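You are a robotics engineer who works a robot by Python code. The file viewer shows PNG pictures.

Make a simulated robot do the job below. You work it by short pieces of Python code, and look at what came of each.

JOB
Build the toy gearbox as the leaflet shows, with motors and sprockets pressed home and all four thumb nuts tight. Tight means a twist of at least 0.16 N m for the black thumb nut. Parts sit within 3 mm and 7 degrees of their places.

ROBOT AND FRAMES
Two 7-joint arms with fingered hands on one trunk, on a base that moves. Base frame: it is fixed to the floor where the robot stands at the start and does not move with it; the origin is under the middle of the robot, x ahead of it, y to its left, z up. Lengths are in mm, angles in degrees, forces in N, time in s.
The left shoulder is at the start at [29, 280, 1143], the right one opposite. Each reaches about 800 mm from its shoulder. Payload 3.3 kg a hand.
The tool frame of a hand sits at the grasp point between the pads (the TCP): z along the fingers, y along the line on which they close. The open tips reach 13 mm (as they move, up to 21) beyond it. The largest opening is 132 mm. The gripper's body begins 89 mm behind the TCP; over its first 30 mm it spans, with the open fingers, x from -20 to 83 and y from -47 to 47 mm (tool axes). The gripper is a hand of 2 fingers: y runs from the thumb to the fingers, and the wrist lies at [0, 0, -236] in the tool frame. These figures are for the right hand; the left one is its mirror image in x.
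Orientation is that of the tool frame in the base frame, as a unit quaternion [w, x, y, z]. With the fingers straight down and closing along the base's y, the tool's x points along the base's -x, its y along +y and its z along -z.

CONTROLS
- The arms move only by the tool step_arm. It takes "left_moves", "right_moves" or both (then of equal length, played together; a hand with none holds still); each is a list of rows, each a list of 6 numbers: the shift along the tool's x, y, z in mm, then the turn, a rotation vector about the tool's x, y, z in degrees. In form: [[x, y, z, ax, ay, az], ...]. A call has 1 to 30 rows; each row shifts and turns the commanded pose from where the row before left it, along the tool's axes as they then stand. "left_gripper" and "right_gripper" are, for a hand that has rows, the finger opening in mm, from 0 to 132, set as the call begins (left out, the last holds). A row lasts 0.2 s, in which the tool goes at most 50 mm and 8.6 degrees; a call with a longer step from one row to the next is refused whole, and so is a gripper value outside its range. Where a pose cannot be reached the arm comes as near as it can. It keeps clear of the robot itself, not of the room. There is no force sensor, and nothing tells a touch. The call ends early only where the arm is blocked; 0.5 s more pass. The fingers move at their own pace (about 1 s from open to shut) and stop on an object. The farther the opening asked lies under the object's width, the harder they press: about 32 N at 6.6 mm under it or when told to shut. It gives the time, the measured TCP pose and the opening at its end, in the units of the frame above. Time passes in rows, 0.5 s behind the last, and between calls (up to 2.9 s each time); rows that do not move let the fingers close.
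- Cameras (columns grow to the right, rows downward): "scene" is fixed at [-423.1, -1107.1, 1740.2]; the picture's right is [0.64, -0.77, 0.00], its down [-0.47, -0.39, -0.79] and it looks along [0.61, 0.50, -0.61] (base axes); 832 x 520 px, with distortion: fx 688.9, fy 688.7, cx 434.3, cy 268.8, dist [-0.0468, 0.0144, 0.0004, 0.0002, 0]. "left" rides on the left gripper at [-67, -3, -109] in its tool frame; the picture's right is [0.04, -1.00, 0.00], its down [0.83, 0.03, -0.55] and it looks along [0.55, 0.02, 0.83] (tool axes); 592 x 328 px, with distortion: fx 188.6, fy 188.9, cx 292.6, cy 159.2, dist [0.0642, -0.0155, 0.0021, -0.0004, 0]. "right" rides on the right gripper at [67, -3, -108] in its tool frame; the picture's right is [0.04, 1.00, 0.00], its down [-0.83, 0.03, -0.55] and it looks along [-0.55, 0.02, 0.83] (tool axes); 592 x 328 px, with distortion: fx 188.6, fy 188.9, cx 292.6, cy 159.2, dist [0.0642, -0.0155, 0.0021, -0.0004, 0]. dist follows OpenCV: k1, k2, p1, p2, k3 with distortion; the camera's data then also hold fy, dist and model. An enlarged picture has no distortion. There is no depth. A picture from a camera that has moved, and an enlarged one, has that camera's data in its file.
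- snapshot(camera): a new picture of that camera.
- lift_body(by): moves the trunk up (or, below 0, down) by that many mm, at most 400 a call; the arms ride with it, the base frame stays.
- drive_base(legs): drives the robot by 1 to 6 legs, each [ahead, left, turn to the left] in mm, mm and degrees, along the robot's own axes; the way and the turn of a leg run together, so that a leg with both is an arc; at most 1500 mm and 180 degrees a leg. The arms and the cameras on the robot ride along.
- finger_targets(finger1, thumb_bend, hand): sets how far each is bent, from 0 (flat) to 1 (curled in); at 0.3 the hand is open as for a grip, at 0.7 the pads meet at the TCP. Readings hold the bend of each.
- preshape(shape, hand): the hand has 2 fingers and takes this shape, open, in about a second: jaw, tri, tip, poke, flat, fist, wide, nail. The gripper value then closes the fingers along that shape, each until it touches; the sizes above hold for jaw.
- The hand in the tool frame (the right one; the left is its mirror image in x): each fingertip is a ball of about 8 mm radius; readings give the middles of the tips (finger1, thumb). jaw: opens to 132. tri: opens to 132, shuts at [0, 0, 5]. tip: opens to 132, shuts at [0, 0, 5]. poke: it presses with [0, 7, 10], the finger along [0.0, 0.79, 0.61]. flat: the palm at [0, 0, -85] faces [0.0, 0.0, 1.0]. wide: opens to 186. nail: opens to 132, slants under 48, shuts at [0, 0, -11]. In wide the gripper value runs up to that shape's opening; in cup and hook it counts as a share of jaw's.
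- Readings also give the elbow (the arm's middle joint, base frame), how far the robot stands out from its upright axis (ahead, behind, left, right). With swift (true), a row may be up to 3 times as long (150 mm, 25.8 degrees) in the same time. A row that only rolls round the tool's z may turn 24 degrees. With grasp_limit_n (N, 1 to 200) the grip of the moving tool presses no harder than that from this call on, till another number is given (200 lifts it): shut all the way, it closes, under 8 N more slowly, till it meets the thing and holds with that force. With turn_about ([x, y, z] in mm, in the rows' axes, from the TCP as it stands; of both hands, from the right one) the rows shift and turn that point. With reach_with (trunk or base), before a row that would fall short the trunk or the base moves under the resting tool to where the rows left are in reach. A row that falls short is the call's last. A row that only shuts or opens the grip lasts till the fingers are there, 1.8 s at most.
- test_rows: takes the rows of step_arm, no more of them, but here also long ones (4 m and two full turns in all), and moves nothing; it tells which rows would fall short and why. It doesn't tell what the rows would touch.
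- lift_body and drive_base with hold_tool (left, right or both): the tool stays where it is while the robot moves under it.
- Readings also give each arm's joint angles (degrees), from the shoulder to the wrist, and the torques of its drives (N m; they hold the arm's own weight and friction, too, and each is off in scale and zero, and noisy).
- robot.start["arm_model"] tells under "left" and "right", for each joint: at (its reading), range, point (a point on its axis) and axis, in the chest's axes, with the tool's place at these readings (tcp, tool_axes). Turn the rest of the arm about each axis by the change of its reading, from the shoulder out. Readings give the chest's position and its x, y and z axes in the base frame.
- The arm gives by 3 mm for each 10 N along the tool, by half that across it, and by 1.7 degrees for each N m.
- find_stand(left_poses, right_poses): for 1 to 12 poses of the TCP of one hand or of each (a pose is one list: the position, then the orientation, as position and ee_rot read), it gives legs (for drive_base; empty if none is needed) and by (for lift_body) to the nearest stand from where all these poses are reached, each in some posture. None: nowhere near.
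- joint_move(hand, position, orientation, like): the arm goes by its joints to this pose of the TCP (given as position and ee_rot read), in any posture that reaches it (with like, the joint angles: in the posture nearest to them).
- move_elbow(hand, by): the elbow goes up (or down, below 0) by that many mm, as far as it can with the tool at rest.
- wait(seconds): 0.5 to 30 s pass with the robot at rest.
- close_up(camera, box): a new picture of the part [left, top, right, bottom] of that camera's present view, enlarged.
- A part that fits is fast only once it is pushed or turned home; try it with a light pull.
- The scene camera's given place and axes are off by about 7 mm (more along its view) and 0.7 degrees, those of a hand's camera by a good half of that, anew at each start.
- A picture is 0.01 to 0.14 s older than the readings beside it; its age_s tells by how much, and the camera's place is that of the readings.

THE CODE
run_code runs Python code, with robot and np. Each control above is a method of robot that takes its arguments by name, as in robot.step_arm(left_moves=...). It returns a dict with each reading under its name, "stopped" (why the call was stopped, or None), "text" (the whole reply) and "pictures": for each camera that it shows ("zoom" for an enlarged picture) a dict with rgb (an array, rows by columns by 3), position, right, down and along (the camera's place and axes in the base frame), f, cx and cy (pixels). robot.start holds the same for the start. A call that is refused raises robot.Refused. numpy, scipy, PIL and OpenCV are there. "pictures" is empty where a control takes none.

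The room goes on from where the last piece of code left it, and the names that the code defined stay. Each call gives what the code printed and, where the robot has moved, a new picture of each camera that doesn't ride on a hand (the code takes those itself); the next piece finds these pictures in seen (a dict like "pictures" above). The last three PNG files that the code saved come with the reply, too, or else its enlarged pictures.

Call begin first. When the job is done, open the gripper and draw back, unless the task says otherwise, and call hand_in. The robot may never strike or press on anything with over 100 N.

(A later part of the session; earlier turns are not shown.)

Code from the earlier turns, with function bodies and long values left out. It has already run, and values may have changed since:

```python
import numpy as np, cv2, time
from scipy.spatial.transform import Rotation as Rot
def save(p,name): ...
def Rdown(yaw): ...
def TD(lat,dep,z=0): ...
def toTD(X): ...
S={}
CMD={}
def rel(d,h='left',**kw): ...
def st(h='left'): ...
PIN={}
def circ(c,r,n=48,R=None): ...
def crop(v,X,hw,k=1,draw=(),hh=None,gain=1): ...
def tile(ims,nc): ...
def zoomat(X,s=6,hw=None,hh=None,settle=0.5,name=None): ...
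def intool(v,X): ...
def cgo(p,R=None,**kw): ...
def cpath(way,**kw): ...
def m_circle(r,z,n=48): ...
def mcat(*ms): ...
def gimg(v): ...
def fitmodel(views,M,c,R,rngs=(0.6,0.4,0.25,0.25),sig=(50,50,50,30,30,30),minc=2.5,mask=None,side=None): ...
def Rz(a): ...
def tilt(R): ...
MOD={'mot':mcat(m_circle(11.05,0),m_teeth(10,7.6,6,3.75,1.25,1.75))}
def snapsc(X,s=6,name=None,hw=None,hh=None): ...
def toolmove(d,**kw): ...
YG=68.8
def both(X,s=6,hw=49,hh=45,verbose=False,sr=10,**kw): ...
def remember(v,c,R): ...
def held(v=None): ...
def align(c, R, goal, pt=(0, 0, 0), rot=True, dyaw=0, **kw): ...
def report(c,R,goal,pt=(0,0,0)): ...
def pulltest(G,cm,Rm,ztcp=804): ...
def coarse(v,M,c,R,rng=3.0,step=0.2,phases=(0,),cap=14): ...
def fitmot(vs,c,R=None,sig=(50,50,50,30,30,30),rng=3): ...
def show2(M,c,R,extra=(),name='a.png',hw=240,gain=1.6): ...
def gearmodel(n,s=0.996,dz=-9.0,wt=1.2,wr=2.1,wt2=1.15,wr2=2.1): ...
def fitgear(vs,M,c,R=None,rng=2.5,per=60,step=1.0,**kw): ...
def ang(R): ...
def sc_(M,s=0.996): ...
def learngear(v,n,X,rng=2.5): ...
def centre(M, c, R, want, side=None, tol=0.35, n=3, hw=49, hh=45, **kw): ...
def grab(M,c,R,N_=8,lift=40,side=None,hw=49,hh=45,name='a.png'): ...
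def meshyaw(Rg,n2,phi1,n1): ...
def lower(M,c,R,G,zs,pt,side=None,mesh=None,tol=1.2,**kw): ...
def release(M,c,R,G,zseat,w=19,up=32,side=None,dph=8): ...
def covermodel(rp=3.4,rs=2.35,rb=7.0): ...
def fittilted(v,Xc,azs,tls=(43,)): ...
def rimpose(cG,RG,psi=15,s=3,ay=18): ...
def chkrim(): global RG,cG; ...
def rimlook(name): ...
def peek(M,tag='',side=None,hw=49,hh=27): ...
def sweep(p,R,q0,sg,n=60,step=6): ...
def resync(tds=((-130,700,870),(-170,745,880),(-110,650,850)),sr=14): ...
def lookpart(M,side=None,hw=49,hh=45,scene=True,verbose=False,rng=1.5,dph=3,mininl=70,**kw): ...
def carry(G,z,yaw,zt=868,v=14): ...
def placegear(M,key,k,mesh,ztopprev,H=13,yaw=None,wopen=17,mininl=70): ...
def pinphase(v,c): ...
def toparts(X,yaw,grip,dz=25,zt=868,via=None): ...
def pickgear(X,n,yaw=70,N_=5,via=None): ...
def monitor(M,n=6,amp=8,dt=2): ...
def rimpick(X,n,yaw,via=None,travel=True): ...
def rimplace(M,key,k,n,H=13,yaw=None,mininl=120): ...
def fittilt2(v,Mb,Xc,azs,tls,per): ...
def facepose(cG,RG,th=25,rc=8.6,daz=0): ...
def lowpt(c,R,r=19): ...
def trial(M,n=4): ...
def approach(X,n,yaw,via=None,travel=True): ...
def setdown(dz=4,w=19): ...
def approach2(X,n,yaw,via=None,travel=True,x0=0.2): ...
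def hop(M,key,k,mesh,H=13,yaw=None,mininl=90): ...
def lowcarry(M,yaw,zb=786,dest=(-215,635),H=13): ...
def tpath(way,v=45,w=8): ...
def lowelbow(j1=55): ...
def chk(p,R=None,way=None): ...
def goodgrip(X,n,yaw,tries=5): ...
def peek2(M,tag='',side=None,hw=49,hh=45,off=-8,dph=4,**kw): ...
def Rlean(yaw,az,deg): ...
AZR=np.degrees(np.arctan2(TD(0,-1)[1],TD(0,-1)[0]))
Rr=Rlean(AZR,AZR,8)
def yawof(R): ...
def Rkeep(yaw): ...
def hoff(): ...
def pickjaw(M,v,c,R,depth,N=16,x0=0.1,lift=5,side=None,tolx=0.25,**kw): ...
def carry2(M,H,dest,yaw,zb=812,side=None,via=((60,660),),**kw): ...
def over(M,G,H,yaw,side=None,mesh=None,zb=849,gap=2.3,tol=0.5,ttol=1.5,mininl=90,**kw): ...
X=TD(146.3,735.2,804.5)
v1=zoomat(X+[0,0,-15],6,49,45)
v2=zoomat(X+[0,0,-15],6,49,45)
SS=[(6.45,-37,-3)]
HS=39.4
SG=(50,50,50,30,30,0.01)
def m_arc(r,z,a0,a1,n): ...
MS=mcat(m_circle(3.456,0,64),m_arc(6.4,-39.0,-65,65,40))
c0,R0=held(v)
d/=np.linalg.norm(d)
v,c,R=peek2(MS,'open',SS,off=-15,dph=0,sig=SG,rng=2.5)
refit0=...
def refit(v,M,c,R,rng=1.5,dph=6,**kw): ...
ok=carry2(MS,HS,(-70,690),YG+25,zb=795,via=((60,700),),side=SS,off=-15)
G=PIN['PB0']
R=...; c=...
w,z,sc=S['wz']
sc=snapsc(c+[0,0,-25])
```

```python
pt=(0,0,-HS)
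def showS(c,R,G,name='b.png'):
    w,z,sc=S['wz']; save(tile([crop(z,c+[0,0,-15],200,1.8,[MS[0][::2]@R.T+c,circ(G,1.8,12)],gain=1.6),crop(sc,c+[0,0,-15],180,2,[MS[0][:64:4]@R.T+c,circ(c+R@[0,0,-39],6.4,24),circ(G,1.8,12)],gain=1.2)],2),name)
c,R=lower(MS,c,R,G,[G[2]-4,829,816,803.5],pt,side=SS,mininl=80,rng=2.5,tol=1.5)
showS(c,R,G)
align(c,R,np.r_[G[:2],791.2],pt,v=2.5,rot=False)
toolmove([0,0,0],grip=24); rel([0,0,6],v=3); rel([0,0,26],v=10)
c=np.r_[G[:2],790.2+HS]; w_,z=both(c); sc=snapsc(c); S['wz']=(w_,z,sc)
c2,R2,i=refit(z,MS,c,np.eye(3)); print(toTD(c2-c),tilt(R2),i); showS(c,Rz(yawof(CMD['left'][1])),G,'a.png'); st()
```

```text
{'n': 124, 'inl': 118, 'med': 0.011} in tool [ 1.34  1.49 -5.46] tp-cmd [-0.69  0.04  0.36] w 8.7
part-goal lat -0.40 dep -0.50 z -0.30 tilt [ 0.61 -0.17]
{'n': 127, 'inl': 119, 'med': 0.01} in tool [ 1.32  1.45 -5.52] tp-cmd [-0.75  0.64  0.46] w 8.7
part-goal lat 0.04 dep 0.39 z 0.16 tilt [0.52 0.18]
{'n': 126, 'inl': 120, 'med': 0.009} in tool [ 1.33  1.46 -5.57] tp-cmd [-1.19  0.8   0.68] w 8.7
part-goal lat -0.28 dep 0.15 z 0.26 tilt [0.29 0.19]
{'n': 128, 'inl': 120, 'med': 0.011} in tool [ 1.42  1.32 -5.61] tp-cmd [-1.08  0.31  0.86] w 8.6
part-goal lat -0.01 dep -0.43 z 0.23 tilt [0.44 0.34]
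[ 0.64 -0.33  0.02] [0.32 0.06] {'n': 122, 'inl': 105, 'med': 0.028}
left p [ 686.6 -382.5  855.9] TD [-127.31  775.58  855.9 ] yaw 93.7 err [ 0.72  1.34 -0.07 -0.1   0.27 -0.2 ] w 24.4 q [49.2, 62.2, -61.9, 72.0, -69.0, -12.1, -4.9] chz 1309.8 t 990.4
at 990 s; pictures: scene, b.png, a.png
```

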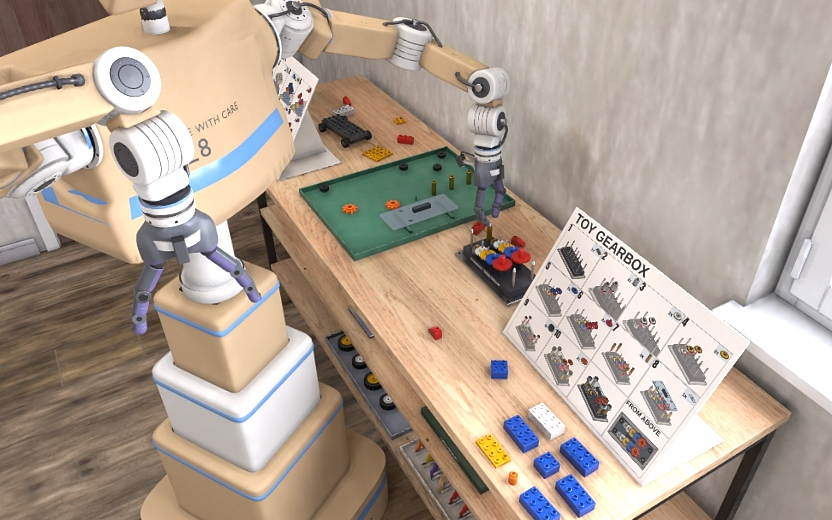

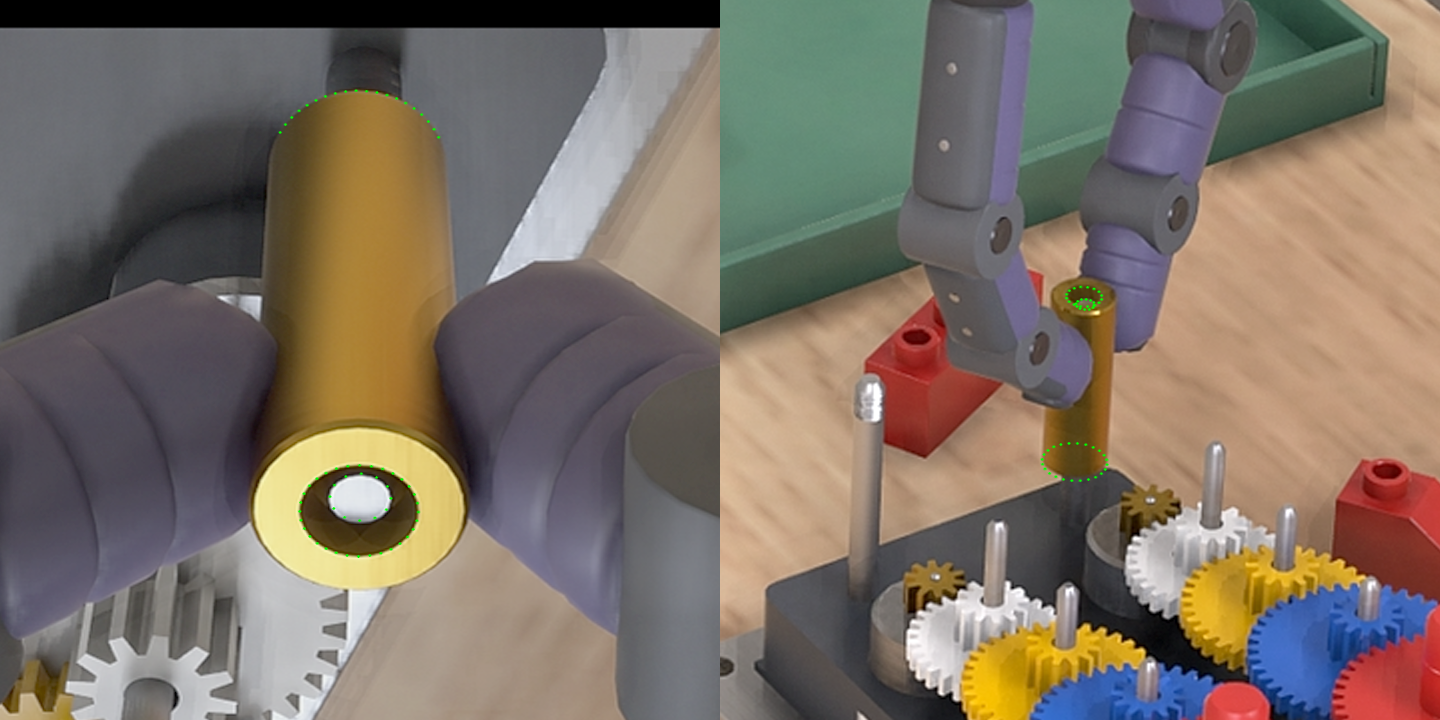

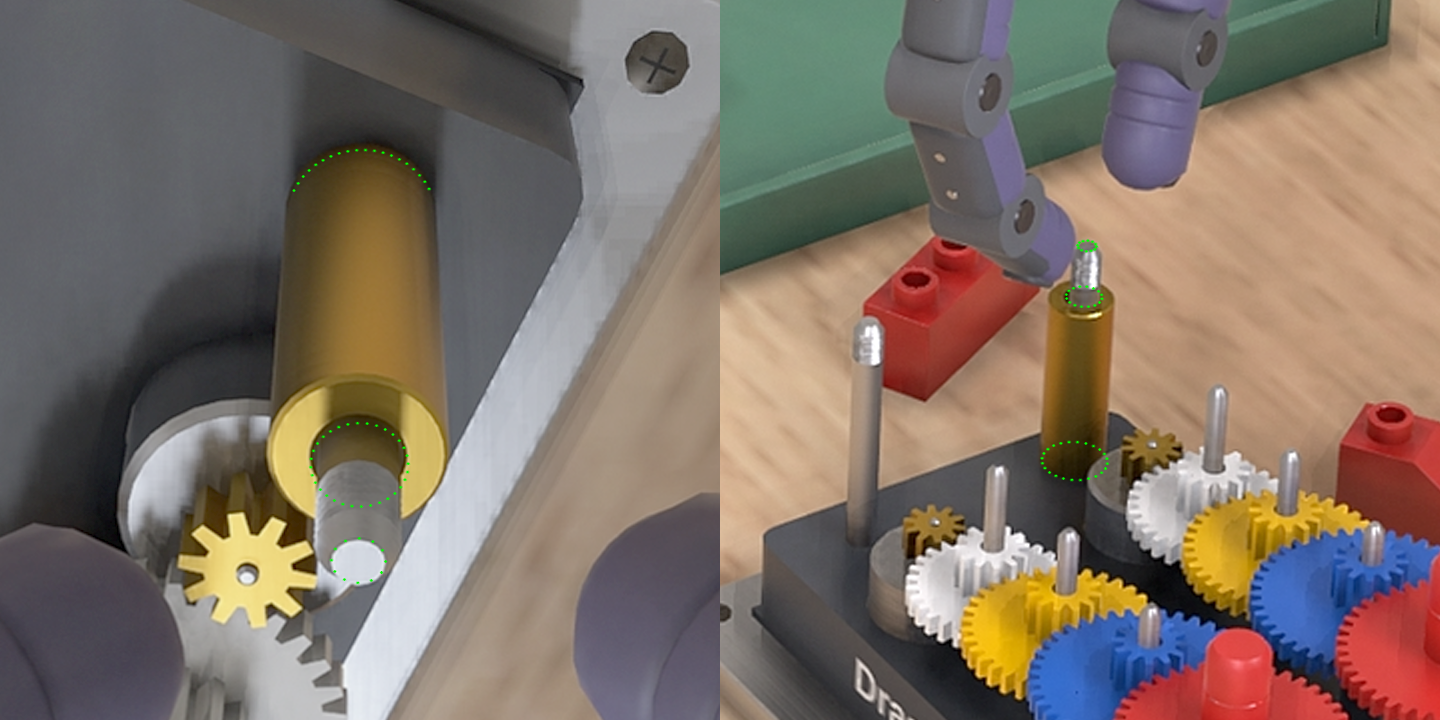

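```python
def axisx(): 
    h,Rh=S['held']; a=Rh[:,2]; return h[0]+a[0]*(4.5-h[2])/a[2]
def getsleeve(X):
    rel([0,0,max(0,880-CMD['left'][0][2])],v=12)
    cgo(TD(-100,730,885),Rdown(YG+10)); lowelbow()
    way=[(TD(40,740,875),Rlean(YG+45,AZR,5)),(np.r_[X[:2],850],Rr),(X+[0,0,14],Rr)]
    t=tpath(way); print(t); assert t.startswith('every'); cpath(way,grip=27); st()
    v=zoomat(X+[0,0,-15],6,49,45); c,R,i=refit(v,MS,X,np.eye(3),rng=4.5); print(toTD(c),tilt(R),i); assert i['inl']>105 and abs(c[2]-804.4)<2.2
    c,R,ok=pickjaw(MS,v,c,R,9,N=18,side=SS,off=-15,x0=0.3,tolx=0.3); print(ok,'axis x',axisx()); return ok and abs(axisx())<0.9
def putsleeve(key,via):
    ok=carry2(MS,HS,(-70,690),YG+25,zb=795,via=via,side=SS,off=-15); print(ok,axisx()); assert ok
    G=PIN[key]; pt=(0,0,-HS)
    c,R=over(MS,G,HS,YG+25,side=SS,zb=852,gap=2.5,tol=0.45,ttol=0.7,mininl=90)
    c,R=lower(MS,c,R,G,[G[2]-4,829,816,803.5],pt,side=SS,mininl=80,rng=2.5,tol=1.6)
    showS(c,R,G)
    align(c,R,np.r_[G[:2],791.2],pt,v=2.5,rot=False)
    toolmove([0,0,0],grip=24); rel([0,0,6],v=3); rel([0,0,26],v=10)
    c=np.r_[G[:2],790.2+HS]; w_,z=both(c); sc=snapsc(c); S['wz']=(w_,z,sc)
    c2,R2,i=refit(z,MS,c,np.eye(3)); print('seated',toTD(c2-c),tilt(R2),i); showS(c,Rz(yawof(CMD['left'][1])),G,'a.png'); st()
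ok=getsleeve(TD(145.8,790.5,804.4))
if ok: putsleeve('PB1',((60,740),))
```

```text
left p [ 653.  -340.5  884.5] TD [-99.17 729.74 884.5 ] yaw 78.8 err [ 0.03  0.87 -0.5  -0.13  0.34  0.  ] w 24.4 q [44.1, 64.4, -52.1, 87.0, -83.4, -17.6, -6.7] chz 1312.9 t 993.4
every row is in reach
left p [ 793.  -131.4  818.6] TD [144.99 790.63 818.6 ] yaw 159.9 err [-0.15 -0.81  0.2   0.16  0.16 -0.29] w 27.0 q [13.6, 91.7, -75.2, 85.9, -23.8, -1.5, 57.3] chz 1311.6 t 997.2
[146.49 790.46 804.02] [0.04 0.01] {'n': 131, 'inl': 123, 'med': 0.01}
want [ 1.55 -0.2  -4.21]
down [ 1.21 -0.21 -4.56] tilt [-0.04  0.07] 122 w 27.0 [[-0.2, 22.5, 4.8], [-0.1, -21.6, 4.7]] t 999.6
down [ 1.18 -0.22 -4.48] tilt [-0.04  0.08] 121 w 27.0 [[-0.2, 22.5, 4.8], [-0.1, -21.6, 4.7]] t 1000.4
down [ 1.64 -0.34 -3.89] tilt [ 0.01 -0.01] 126 w 27.0 [[-0.2, 22.5, 4.8], [-0.1, -21.6, 4.7]] t 1001.6
closed [ 1.66  0.87 -5.12] tilt [-0.71 -0.06] 119 w 8.9 [[-0.1, 11.7, 4.2], [0.4, -11.8, 3.8]] t 1003.9
lifted [ 1.69  0.86 -5.13] tilt [-0.51  0.07] 116 w 8.9 [[-0.1, 11.7, 4.2], [0.4, -11.8, 3.8]] t 1005.1
tested [ 1.61  0.81 -5.07] tilt [-0.37 -0.34] 117 w 9.2 [[-0.1, 11.7, 4.2], [0.4, -11.8, 3.8]] t 1007.4
True axis x 0.391535421849325
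carried [ 1.85  0.79 -4.62] tilt [0.49 0.09] 118 w 9.2 [[-0.1, 11.7, 4.2], [0.4, -11.8, 3.8]] t 1011.4
left p [ 625.7 -302.   830.1] TD [-72.2  691.01 830.1 ] yaw 93.8 err [ 0.2  -2.41  0.95 -0.13  0.26  0.  ] w 9.2 q [28.7, 74.3, -60.9, 102.9, -53.0, -21.7, 9.5] chz 1312.0 t 1011.4
True 0.6042931281770976
{'n': 125, 'inl': 122, 'med': 0.01} in tool [ 1.87  1.16 -4.51] tp-cmd [-3.3   0.42  0.92] w 9.3
part-goal lat -3.68 dep 0.61 z 11.22 tilt [ 0.3  -0.73]
{'n': 125, 'inl': 118, 'med': 0.01} in tool [ 1.92  1.23 -4.5 ] tp-cmd [-3.57  1.13  0.44] w 9.3
part-goal lat -0.15 dep 0.64 z 2.02 tilt [-0.29  0.05]
{'n': 127, 'inl': 120, 'med': 0.011} in tool [ 1.99  1.28 -4.31] tp-cmd [-3.44  1.01  0.47] w 9.3
part-goal lat 0.01 dep -0.03 z 2.37 tilt [ 0.04 -0.15]
{'n': 126, 'inl': 121, 'med': 0.009} in tool [ 1.7   1.35 -4.42] tp-cmd [-3.1   0.18  0.13] w 9.3
part-goal lat -0.44 dep -0.30 z -0.25 tilt [ 1.54 -1.19]
{'n': 125, 'inl': 120, 'med': 0.01} in tool [ 1.65  1.35 -4.44] tp-cmd [-3.37  0.09  0.06] w 9.3
part-goal lat -0.42 dep -0.07 z -0.06 tilt [ 1.83 -1.26]
{'n': 127, 'inl': 119, 'med': 0.009} in tool [ 1.76  1.23 -4.66] tp-cmd [-3.26  0.46  1.1 ] w 9.3
part-goal lat -0.99 dep 0.57 z 1.33 tilt [ 3.43 -1.32]
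{'n': 121, 'inl': 110, 'med': 0.014} in tool [ 2.86  1.18 -4.53] tp-cmd [-4.39  0.99  1.71] w 9.3
part-goal lat 0.23 dep 0.06 z 0.54 tilt [-0.    0.07]
seated [ 0.17 -0.11 -0.96] [-0.06  0.05] {'n': 115, 'inl': 105, 'med': 0.023}
left p [ 624.1 -535.4  856.5] TD [-292.34  768.56  856.5 ] yaw 93.8 err [-1.34 -0.19  0.5  -0.14  0.36 -0.13] w 24.7 q [77.5, 28.1, -114.9, 35.5, -53.3, 17.0, 10.0] chz 1312.3 t 1033.4
at 1033 s; pictures: scene, c.png, b.png, a.png
```

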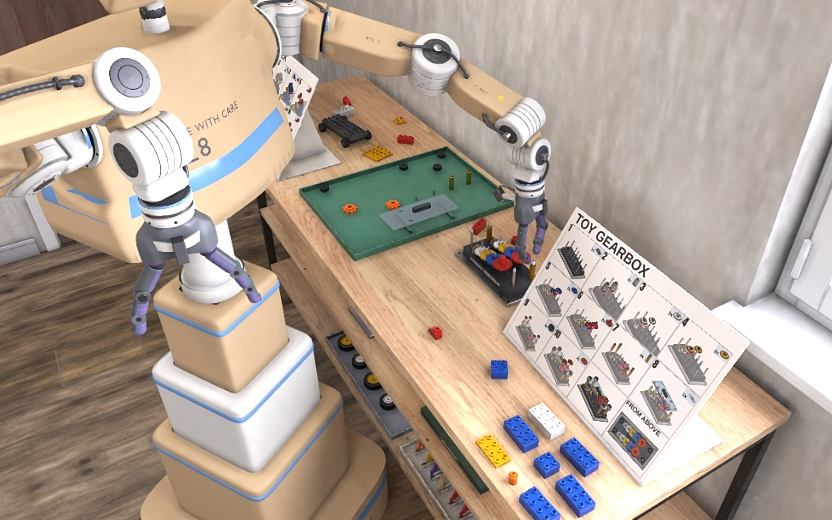

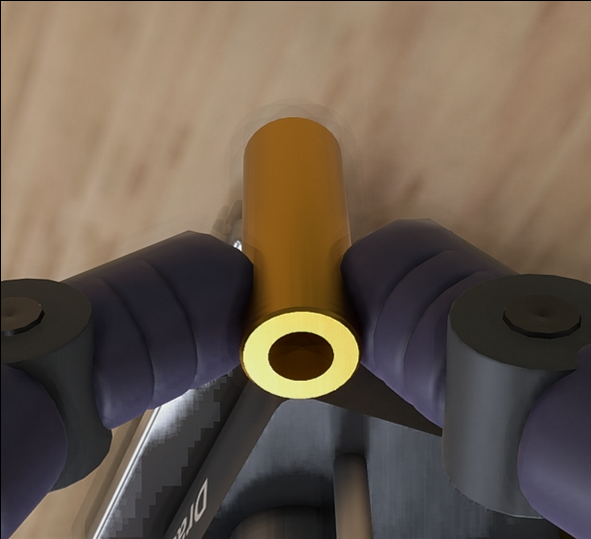

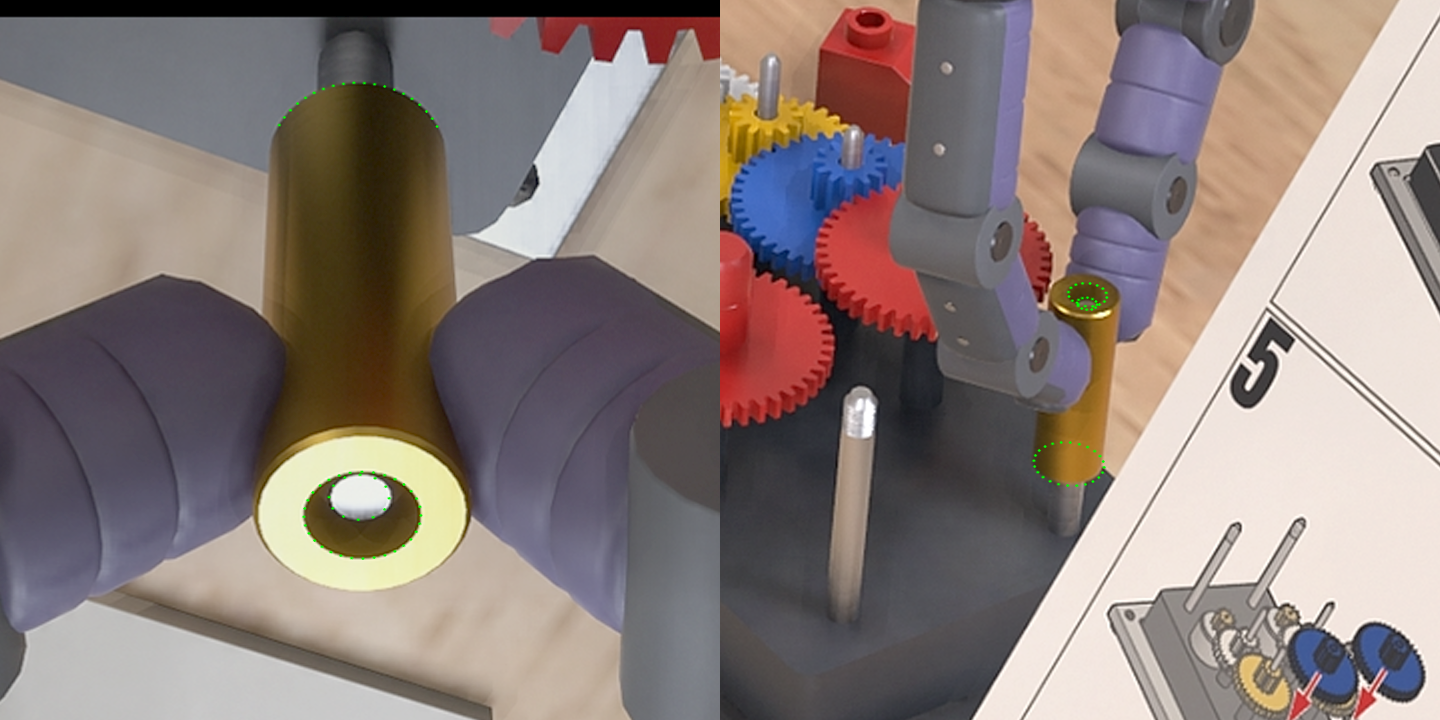

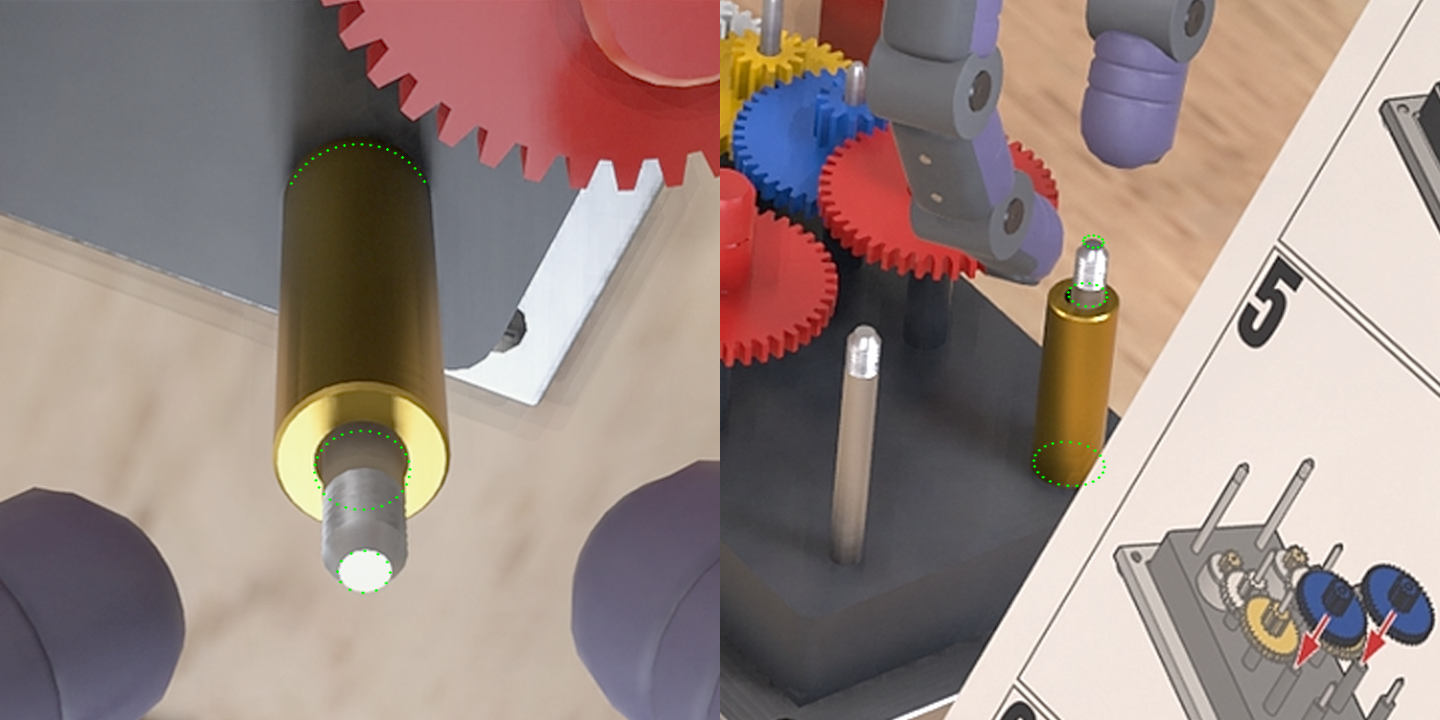

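```python
def putsleeve(key,via):
    ok=carry2(MS,HS,(-70,690),YG+25,zb=795,via=via,side=SS,off=-15); print(ok,axisx()); assert ok
    G=PIN[key]; pt=(0,0,-HS)
    c,R=over(MS,G,HS,YG+25,side=SS,zb=852,gap=2.5,tol=0.45,ttol=0.7,mininl=90)
    c,R=lower(MS,c,R,G,[G[2]-4],pt,side=SS,mininl=80,rng=2.5,tol=1.6)
    c,R=lower(MS,c,R,G,[z+HS-9 for z in (829,820,811,803)],(0,0,-9),side=SS,mininl=80,rng=2.5,tol=1.6)
    showS(c,R,G)
    align(c,R,np.r_[G[:2],791.0+HS-9],(0,0,-9),v=2.5,rot=False)
    toolmove([0,0,0],grip=24); rel([0,0,6],v=3); rel([0,0,26],v=10)
    c=np.r_[G[:2],790.2+HS]; w_,z=both(c); sc=snapsc(c); S['wz']=(w_,z,sc)
    c2,R2,i=refit(z,MS,c,np.eye(3)); print('seated',toTD(c2-c),tilt(R2),i); showS(c,Rz(yawof(CMD['left'][1])),G,'a.png'); st()
ok=getsleeve(TD(145.2,845,804.4))
if ok: putsleeve('PF1',((60,770),))
```

```text
left p [ 654.1 -342.9  885.3] TD [-101.06  731.58  885.3 ] yaw 78.6 err [ 1.13 -1.53  0.3   0.03  0.32 -0.25] w 24.7 q [45.7, 64.5, -53.7, 86.9, -83.4, -17.1, -6.4] chz 1311.3 t 1039.2
every row is in reach
left p [ 844.3 -150.9  818.8] TD [144.02 845.5  818.8 ] yaw 159.9 err [ 0.07 -1.28  0.4  -0.06  0.2  -0.3 ] w 28.4 q [17.2, 85.0, -69.1, 67.3, -33.4, 7.4, 47.7] chz 1313.0 t 1042.7
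[144.49 845.75 803.59] [ 0.01 -0.06] {'n': 131, 'inl': 122, 'med': 0.014}
want [ 1.55 -0.2  -4.21]
down [ 1.08  0.29 -4.04] tilt [-0.04  0.12] 125 w 28.4 [[-0.1, 22.2, 5.1], [0.7, -21.8, 3.5]] t 1045.0
down [ 1.81 -0.52 -3.69] tilt [-0.05  0.08] 122 w 28.4 [[-0.1, 22.2, 5.1], [0.7, -21.8, 3.5]] t 1046.2
closed [ 1.66 -0.44 -4.94] tilt [-0.94  0.14] 116 w 10.4 [[0.2, 11.0, 5.6], [-0.3, -12.3, 4.2]] t 1048.5
lifted [ 1.65 -0.44 -4.96] tilt [-1.05  0.07] 118 w 10.4 [[0.2, 11.0, 5.6], [-0.3, -12.3, 4.2]] t 1049.7
tested [ 1.54 -0.5  -5.05] tilt [-0.53  0.01] 118 w 10.4 [[0.2, 11.0, 5.6], [-0.3, -12.3, 4.2]] t 1052.1
True axis x 0.27053468077866794
carried [ 1.9  -0.41 -4.42] tilt [-0.19 -1.01] 122 w 10.4 [[0.2, 11.0, 5.6], [-0.3, -12.3, 4.2]] t 1056.2
left p [ 625.  -299.9  831.4] TD [-70.46 689.64 831.4 ] yaw 93.6 err [-0.5  -0.31  2.22 -0.12  0.24 -0.24] w 10.4 q [28.4, 74.3, -60.6, 103.0, -53.2, -21.7, 9.2] chz 1314.2 t 1056.2
True 0.6568633388753544
{'n': 126, 'inl': 118, 'med': 0.011} in tool [ 1.88 -0.4  -4.4 ] tp-cmd [-0.57  0.01  2.62] w 10.4
part-goal lat -0.36 dep 0.78 z 13.26 tilt [-0.26 -1.13]
{'n': 126, 'inl': 121, 'med': 0.01} in tool [ 1.98 -0.39 -4.25] tp-cmd [-0.74 -0.49  2.4 ] w 10.4
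part-goal lat -0.11 dep -0.59 z 2.13 tilt [-0.29  0.2 ]
{'n': 125, 'inl': 120, 'med': 0.01} in tool [ 1.94 -0.4  -4.31] tp-cmd [-0.43 -0.84  2.29] w 10.4
part-goal lat 0.39 dep -0.27 z 2.45 tilt [-0.05 -0.18]
{'n': 124, 'inl': 120, 'med': 0.012} in tool [ 1.94 -0.39 -4.31] tp-cmd [-1.03 -0.57  2.7 ] w 10.4
part-goal lat -0.78 dep 0.19 z 2.92 tilt [0.31 0.12]
{'n': 126, 'inl': 121, 'med': 0.008} in tool [ 2.   -0.4  -4.21] tp-cmd [-0.84 -0.25  2.33] w 10.4
part-goal lat 0.23 dep 0.40 z 2.03 tilt [-0.18 -0.08]
{'n': 126, 'inl': 120, 'med': 0.01} in tool [ 1.95 -0.39 -4.29] tp-cmd [-0.41 -0.4   2.39] w 10.4
part-goal lat 0.57 dep -0.11 z 2.63 tilt [-0.14 -0.1 ]
Traceback (most recent call last):
  File "code136", line 14, in <module>
    if ok: putsleeve('PF1',((60,770),))
           ~~~~~~~~~^^^^^^^^^^^^^^^^^^^
  File "code136", line 5, in putsleeve
    c,R=over(MS,G,HS,YG+25,side=SS,zb=852,gap=2.5,tol=0.45,ttol=0.7,mininl=90)
        ~~~~^^^^^^^^^^^^^^^^^^^^^^^^^^^^^^^^^^^^^^^^^^^^^^^^^^^^^^^^^^^^^^^^^^
  File "code126", line 30, in over
    else: show2(M,c,R); raise RuntimeError('no align')
                        ^^^^^^^^^^^^^^^^^^^^^^^^^^^^^^
RuntimeError: no align
at 1067 s; pictures: scene, c.png, a.png
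```

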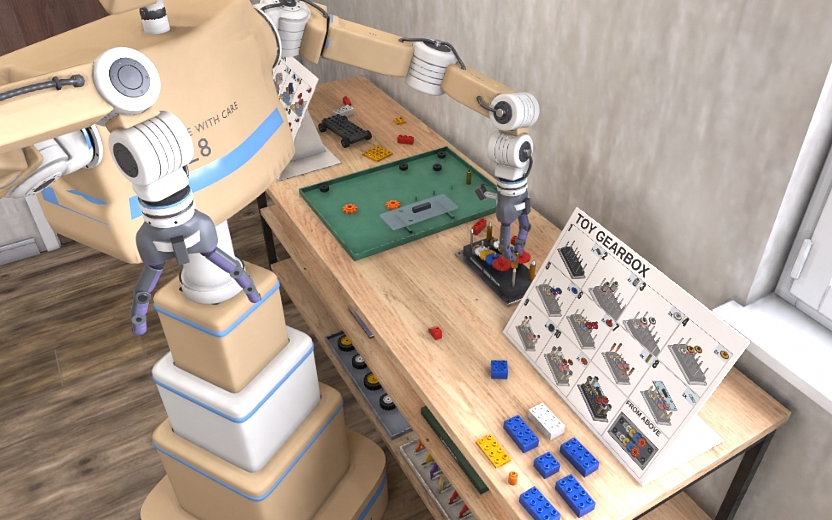

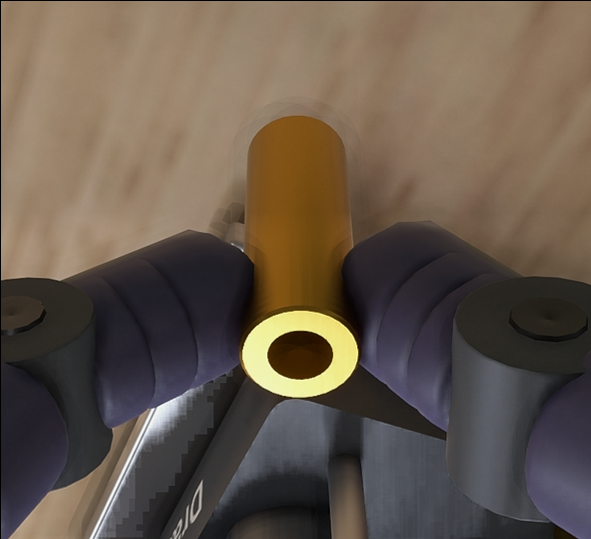

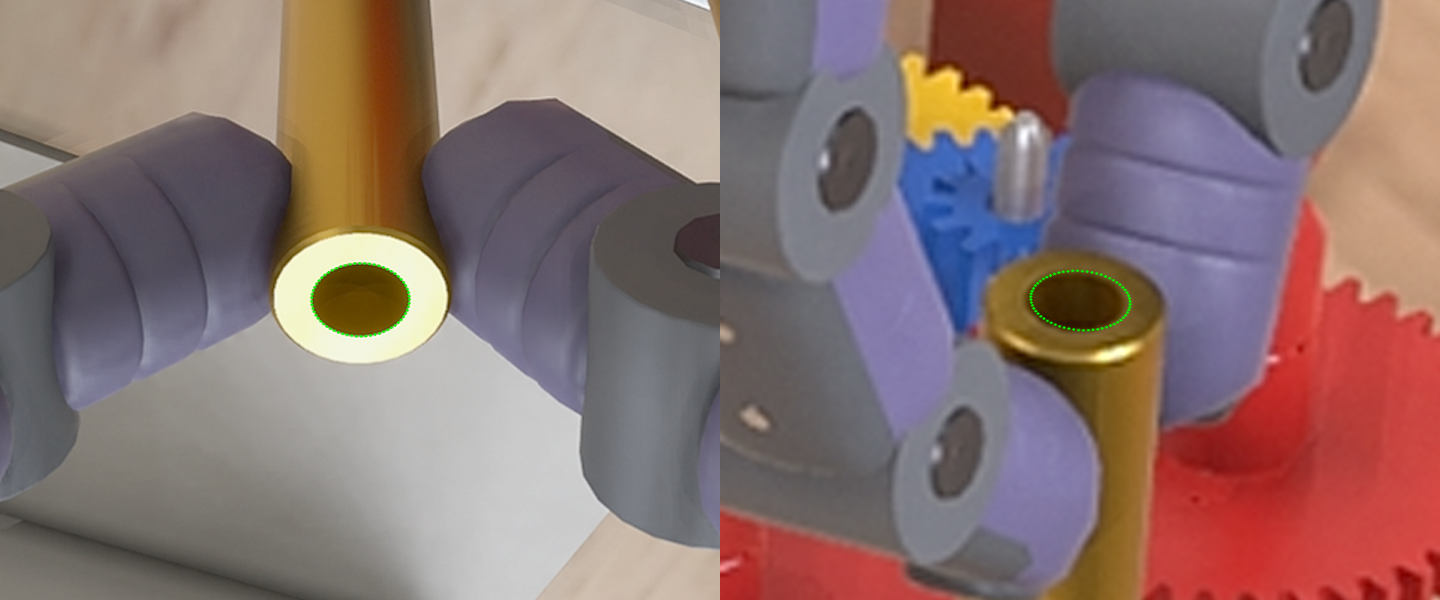

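```python
def downsleeve(key,c,R):
    G=PIN[key]; pt=(0,0,-HS)
    c,R=lower(MS,c,R,G,[G[2]-4],pt,side=SS,mininl=80,rng=2.5,tol=1.6)
    c,R=lower(MS,c,R,G,[z+HS-9 for z in (829,820,811,803)],(0,0,-9),side=SS,mininl=80,rng=2.5,tol=1.6)
    showS(c,R,G)
    align(c,R,np.r_[G[:2],791.0+HS-9],(0,0,-9),v=2.5,rot=False)
    toolmove([0,0,0],grip=24); rel([0,0,6],v=3); rel([0,0,26],v=10)
    c=np.r_[G[:2],790.2+HS]; w_,z=both(c); sc=snapsc(c); S['wz']=(w_,z,sc)
    c2,R2,i=refit(z,MS,c,np.eye(3)); print('seated',toTD(c2-c),tilt(R2),i); showS(c,Rz(yawof(CMD['left'][1])),G,'a.png'); st()
c,R=lookpart(MS,SS,mininl=90,rng=2.5); d=report(c,R,PIN['PF1'],(0,0,-HS)); assert np.hypot(*d[:2])<0.9
downsleeve('PF1',c,R)
```

```text
{'n': 125, 'inl': 119, 'med': 0.01} in tool [ 1.95 -0.39 -4.29] tp-cmd [-0.38 -0.41  2.38] w 10.4
part-goal lat 0.59 dep -0.12 z 2.63 tilt [-0.13 -0.1 ]
{'n': 126, 'inl': 121, 'med': 0.009} in tool [ 1.9  -0.4  -4.32] tp-cmd [ 0.04 -0.25  2.79] w 10.4
part-goal lat 0.30 dep 0.19 z 0.42 tilt [ 0.13 -0.18]
{'n': 122, 'inl': 119, 'med': 0.009} in tool [ 1.92 -0.3  -4.31] tp-cmd [-0.51 -1.06  3.13] w 10.4
part-goal lat -0.56 dep -0.77 z 0.34 tilt [-0.03 -0.81]
{'n': 126, 'inl': 122, 'med': 0.01} in tool [ 1.94 -0.4  -4.3 ] tp-cmd [-0.43 -0.36  2.56] w 10.4
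part-goal lat 0.06 dep 0.65 z -0.58 tilt [0.14 0.19]
{'n': 127, 'inl': 120, 'med': 0.009} in tool [ 1.88 -0.45 -4.39] tp-cmd [-0.57 -0.85  2.76] w 10.4
part-goal lat -0.12 dep -0.42 z 0.27 tilt [ 0.63 -0.21]
{'n': 123, 'inl': 120, 'med': 0.007} in tool [ 1.95 -0.33 -4.31] tp-cmd [-0.56 -1.15  2.99] w 9.7
part-goal lat 0.03 dep -0.39 z 0.16 tilt [-0.21 -0.17]
seated [ 0.47  0.38 -0.27] [ 0.15 -0.07] {'n': 115, 'inl': 96, 'med': 0.024}
left p [ 577.9 -521.5  858.6] TD [-294.91  720.39  858.6 ] yaw 93.9 err [-0.3   1.11  3.71 -0.01  0.48 -0.18] w 21.9 q [65.7, 34.6, -74.7, 49.7, -68.6, -14.4, 1.5] chz 1311.0 t 1081.9
at 1082 s; pictures: scene, b.png, a.png
```

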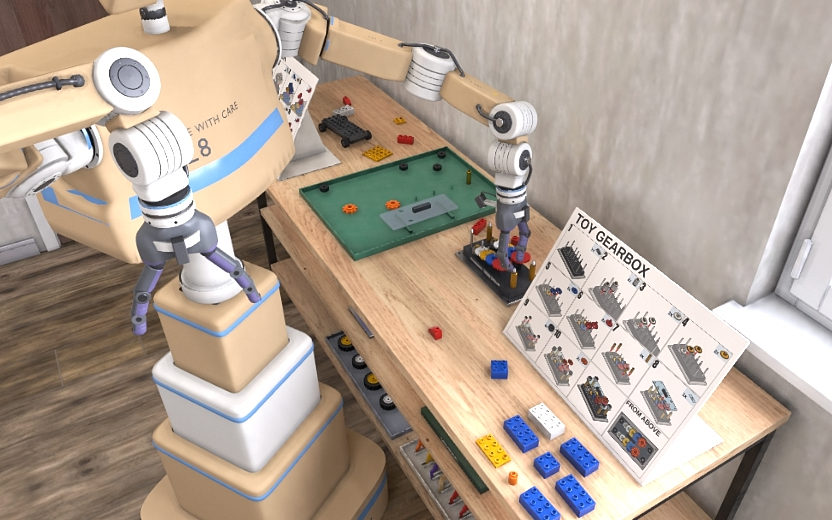

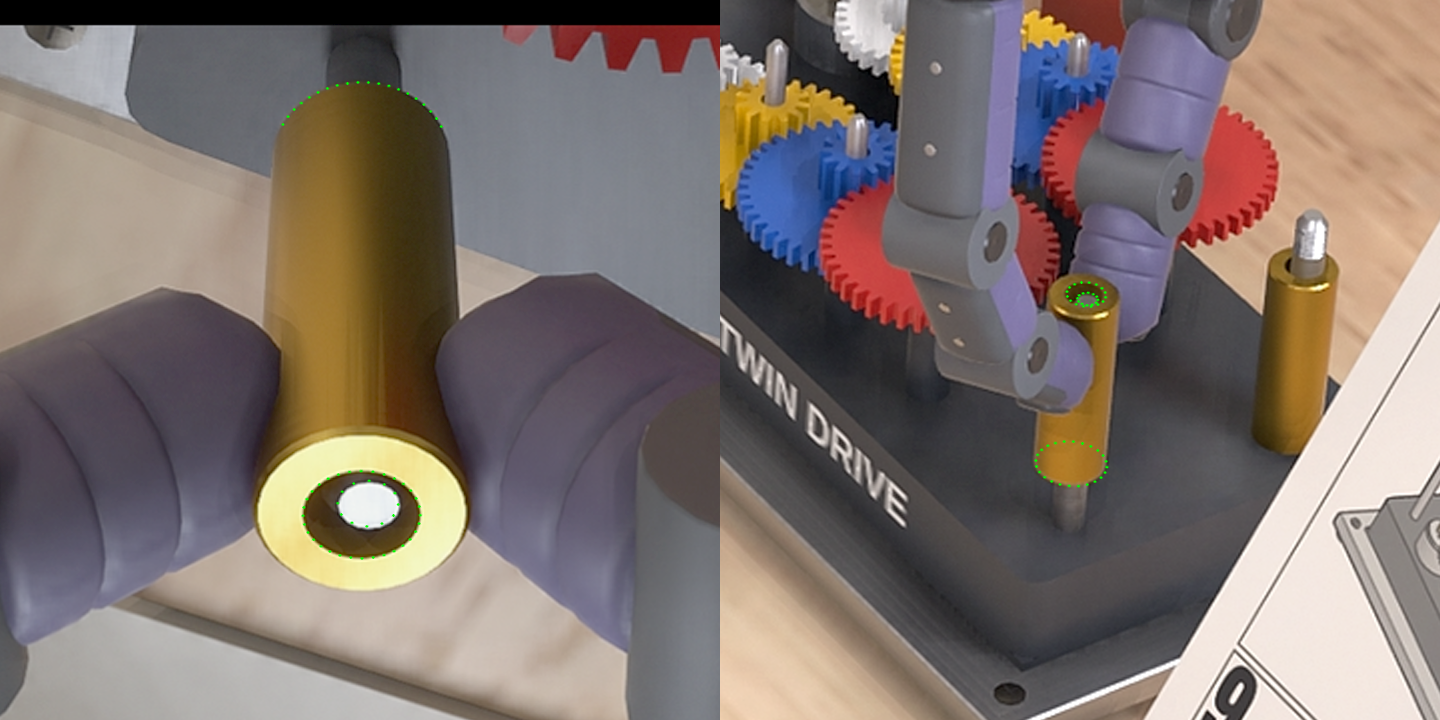

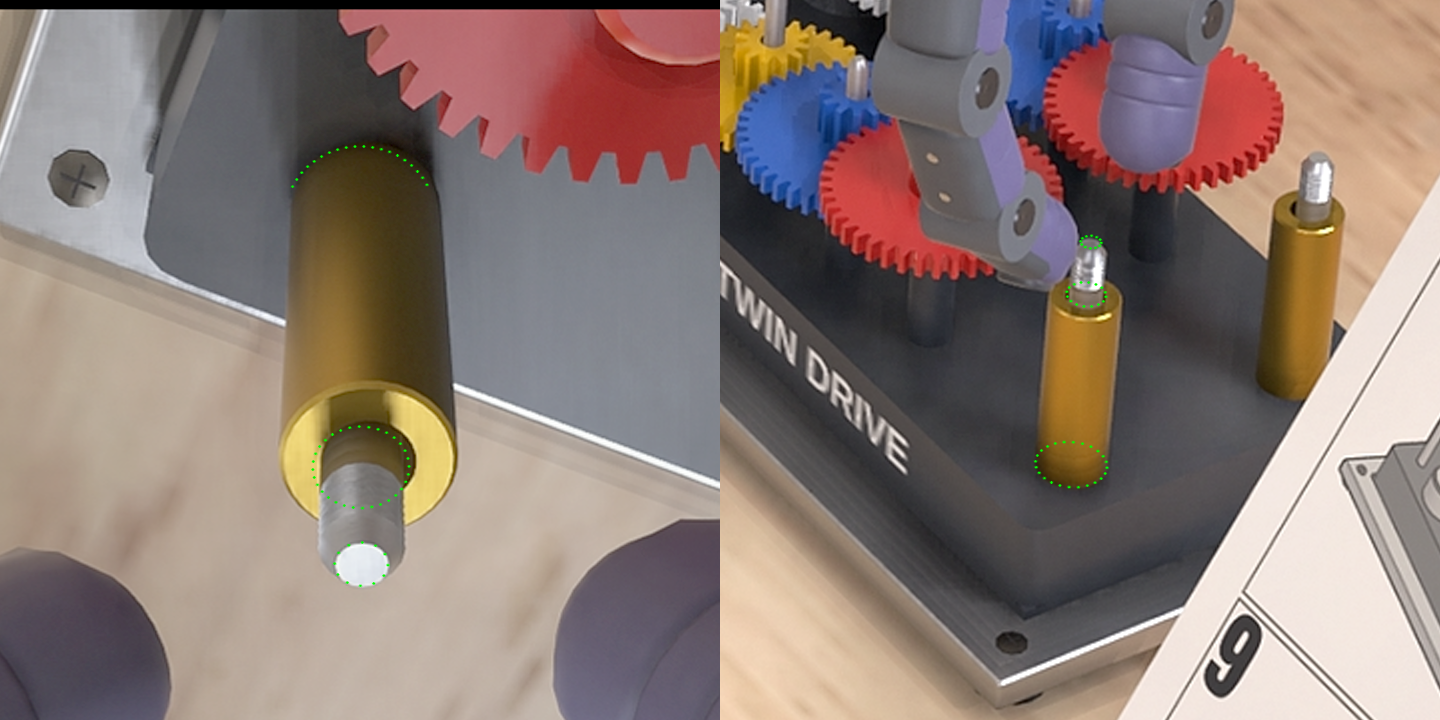

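```python
rel([0,0,22],v=12); cgo(TD(-100,730,885),Rdown(YG)); lowelbow(); resync(); save(S['wz'][1],'a.png')
ok=getsleeve(TD(143.8,900,804.4))
if ok:
    ok=carry2(MS,HS,(-70,690),YG+25,zb=795,via=((60,790),),side=SS,off=-15); print(ok,axisx()); assert ok
    c,R=over(MS,PIN['PF0'],HS,YG+25,side=SS,zb=852,gap=2.5,tol=0.65,ttol=0.7,mininl=90)
    downsleeve('PF0',c,R)
```

```text
left p [ 653.3 -340.   888.4] TD [-98.6  729.85 888.4 ] yaw 68.7 err [ 0.33  1.37  3.4  -0.13  0.19 -0.15] w 21.9 q [46.9, 65.4, -55.6, 88.2, -82.9, -16.3, -15.4] chz 1310.5 t 1085.7
loc n=398 [-0.1   0.35  0.04  0.02  0.01  0.02] med 0.12 tp-cmd [ 0.3  -0.45  3.76]
loc n=333 [-0.4   0.64  0.84  0.08  0.04  0.04] med 0.12 tp-cmd [-0.67 -0.87  3.03]
loc n=336 [ 1.22  0.44  0.43  0.    0.13 -0.09] med 0.11 tp-cmd [-0.27 -0.89  3.93]
resync [-0.77  0.05  3.57] [-0.08  0.3  -0.16]
left p [ 652.4 -340.7  884.9] TD [-99.57 729.24 884.9 ] yaw 78.6 err [-0.57  0.67 -0.1   0.07 -0.09 -0.25] w 21.9 q [45.4, 64.6, -54.0, 87.4, -83.2, -17.4, -6.1] chz 1311.8 t 1094.2
every row is in reach
left p [ 896.1 -167.7  817.8] TD [145.76 899.93 817.8 ] yaw 160.1 err [ 0.6   1.87 -0.6   0.13  0.06 -0.04] w 25.4 q [33.7, 70.8, -70.9, 31.5, -48.0, 16.4, 25.8] chz 1311.2 t 1098.4
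[143.69 901.04 803.83] [-0.01  0.03] {'n': 130, 'inl': 117, 'med': 0.013}
want [ 1.55 -0.2  -4.21]
down [ 1.98 -1.16 -4.65] tilt [-0.03  0.02] 122 w 25.4 [[0.0, 22.3, 5.7], [1.1, -22.1, 4.9]] t 1100.9
down [ 1.52 -0.37 -3.85] tilt [-0.03  0.06] 123 w 25.4 [[0.0, 22.3, 5.7], [1.1, -22.1, 4.9]] t 1101.7
closed [ 0.4   0.81 -4.99] tilt [-1.76 -0.88] 119 w 7.1 [[0.0, 12.7, 4.7], [-0.2, -11.7, 5.5]] t 1104.2
lifted [ 0.48  0.8  -4.92] tilt [-1.78 -0.56] 117 w 7.1 [[0.0, 12.7, 4.7], [-0.2, -11.7, 5.5]] t 1105.5
tested [ 0.24  0.42 -4.96] tilt [-0.34 -1.1 ] 116 w 7.1 [[-0.8, 11.5, 4.7], [-0.2, -11.7, 5.5]] t 1107.9
False axis x -0.8453164276620329
at 1108 s; pictures: scene, a.png, c.png
```

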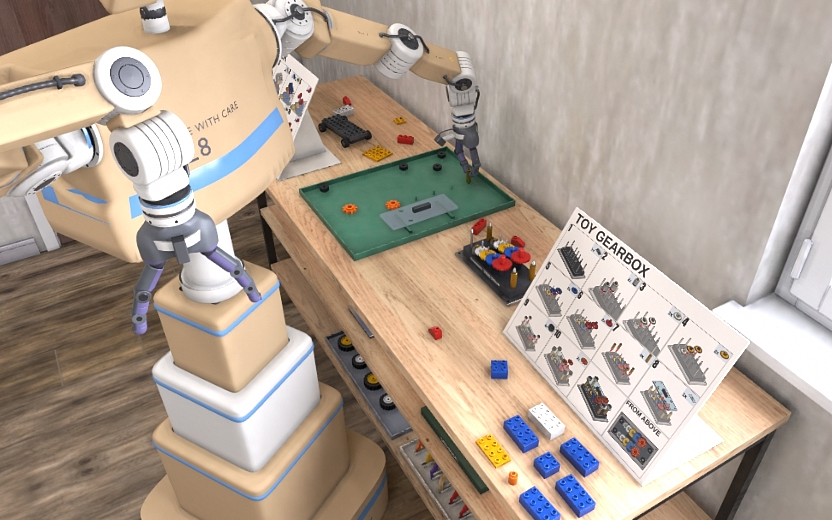

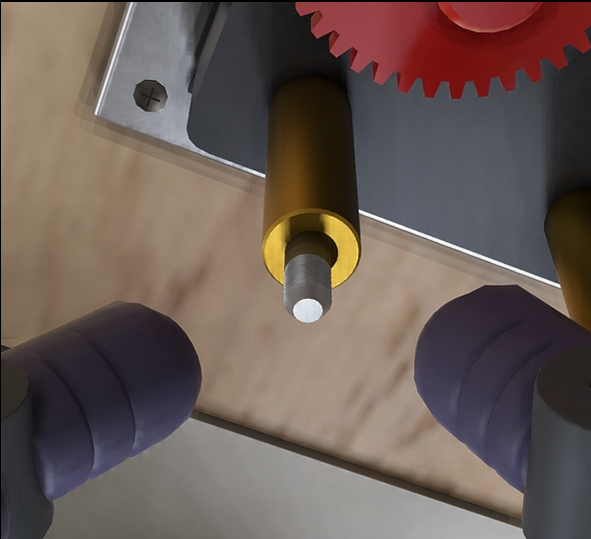

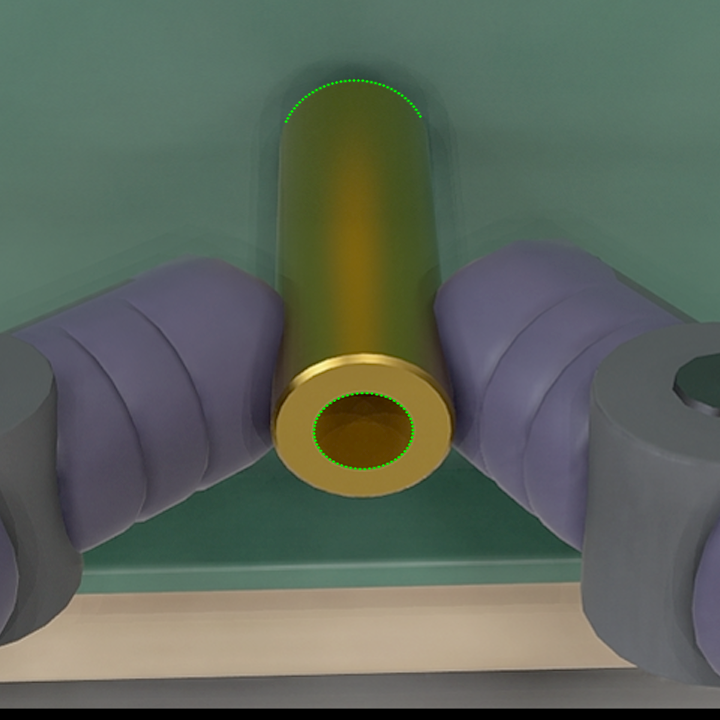

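```python
def regripS():
    v,c,R=peek2(MS,'low',SS,off=-15); 
    rel([0,0,-5.0],v=1.5); v,c,R=peek2(MS,'low',SS,off=-15); print(toTD(c))
    toolmove([0,0,0],grip=26); v,c,R=peek2(MS,'open',SS,off=-15,rng=2.5); print(toTD(c))
    c,R,ok=pickjaw(MS,v,c,R,9,N=18,side=SS,off=-15,x0=0.4,tolx=0.3); print(ok,'axis x',axisx()); return ok and abs(axisx())<0.8
ok=regripS()
if ok:
    ok=carry2(MS,HS,(-70,690),YG+25,zb=795,via=((60,790),),side=SS,off=-15); print(ok,axisx()); assert ok
    c,R=over(MS,PIN['PF0'],HS,YG+25,side=SS,zb=852,gap=2.5,tol=0.65,ttol=0.7,mininl=90)
    downsleeve('PF0',c,R)
```

```text
low [ 0.26  0.42 -4.94] tilt [-0.37 -1.1 ] 117 w 7.1 [[-0.8, 11.5, 4.7], [-0.2, -11.7, 5.5]] t 1108.4
low [ 0.09  0.44 -4.99] tilt [-0.46 -1.9 ] 118 w 7.1 [[-0.8, 11.5, 4.7], [-0.2, -11.7, 5.5]] t 1109.9
[143.36 899.56 805.08]
open [ 1.15 -0.22 -3.36] tilt [0.08 0.03] 120 w 25.1 [[-0.6, 21.6, 4.7], [-0.1, -21.0, 4.7]] t 1111.4
[144.04 900.82 803.7 ]
want [ 1.65 -0.2  -4.21]
down [ 1.51 -0.41 -4.57] tilt [-0.16 -0.  ] 124 w 25.1 [[-0.6, 21.6, 4.7], [-0.1, -21.0, 4.7]] t 1112.4
closed [ 1.12  0.55 -6.16] tilt [-1.38 -0.35] 123 w 9.5 [[-0.1, 12.4, 5.7], [-0.2, -11.1, 4.2]] t 1114.8
lifted [ 1.34  0.54 -5.86] tilt [-1.47 -0.14] 115 w 9.5 [[-0.1, 12.4, 5.7], [-0.2, -11.1, 4.2]] t 1116.0
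tested [ 1.3   0.34 -5.85] tilt [-0.89 -0.72] 115 w 9.5 [[-0.1, 12.4, 5.7], [-0.2, -11.1, 4.2]] t 1118.4
True axis x 0.014887198543554803
carried [ 1.54  0.26 -5.27] tilt [ 0.28 -0.71] 119 w 9.4 [[-0.1, 12.4, 5.7], [-0.2, -11.1, 4.2]] t 1123.6
left p [ 624.8 -298.2  828.1] TD [-68.93 688.87 828.1 ] yaw 94.0 err [-0.7   1.39 -0.32  0.28  0.37  0.15] w 9.4 q [16.7, 71.7, -44.7, 102.3, -57.9, -23.8, 7.2] chz 1312.5 t 1123.6
True 0.28169747362942843
{'n': 128, 'inl': 113, 'med': 0.011} in tool [ 1.47  0.26 -5.37] tp-cmd [ 0.6  -0.7  -0.76] w 9.4
part-goal lat 0.39 dep -0.01 z 9.84 tilt [ 0.44 -1.03]
{'n': 129, 'inl': 124, 'med': 0.009} in tool [ 1.47  0.26 -5.36] tp-cmd [ 0.11 -0.03 -1.  ] w 9.4
part-goal lat -0.45 dep 0.79 z 2.24 tilt [-0.07 -0.2 ]
{'n': 128, 'inl': 119, 'med': 0.008} in tool [ 1.47  0.26 -5.36] tp-cmd [ 0.39 -0.36 -0.88] w 9.4
part-goal lat 0.48 dep -0.51 z 2.62 tilt [-0.35  0.3 ]
{'n': 127, 'inl': 118, 'med': 0.01} in tool [ 1.47  0.26 -5.36] tp-cmd [ 0.54 -0.21 -0.52] w 9.4
part-goal lat 0.23 dep 0.18 z 2.85 tilt [-0.13 -0.05]
{'n': 127, 'inl': 117, 'med': 0.012} in tool [ 1.4   0.26 -5.36] tp-cmd [ 0.74 -0.63 -0.96] w 9.4
part-goal lat -0.05 dep -0.30 z -0.44 tilt [ 0.32 -0.26]
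{'n': 128, 'inl': 116, 'med': 0.011} in tool [ 1.42  0.27 -5.42] tp-cmd [ 0.59 -0.49 -0.11] w 9.4
part-goal lat -0.10 dep 0.11 z 0.91 tilt [-0.06 -0.06]
{'n': 128, 'inl': 118, 'med': 0.011} in tool [ 1.4   0.27 -5.44] tp-cmd [ 0.46 -0.48 -0.63] w 9.4
part-goal lat -0.11 dep -0.00 z -0.50 tilt [-0.08 -0.04]
{'n': 127, 'inl': 120, 'med': 0.011} in tool [ 1.4   0.27 -5.45] tp-cmd [ 0.36 -0.19 -1.11] w 9.4
part-goal lat -0.10 dep 0.29 z -0.47 tilt [-0.07 -0.06]
{'n': 125, 'inl': 114, 'med': 0.012} in tool [ 1.35  0.26 -5.51] tp-cmd [ 0.   -0.18 -0.74] w 9.4
part-goal lat -0.31 dep 0.01 z 0.43 tilt [-0.03 -0.08]
seated [ 0.73 -0.21  0.13] [0.21 0.01] {'n': 119, 'inl': 106, 'med': 0.022}
left p [ 637.9 -366.4  855.9] TD [-128.66  724.3   855.9 ] yaw 94.1 err [-0.32  1.03 -1.6   0.5  -0.07  0.21] w 24.8 q [38.5, 64.3, -52.9, 89.4, -70.1, -20.0, 6.7] chz 1312.0 t 1143.3
at 1143 s; pictures: scene, c.png, b.png, a.png
```

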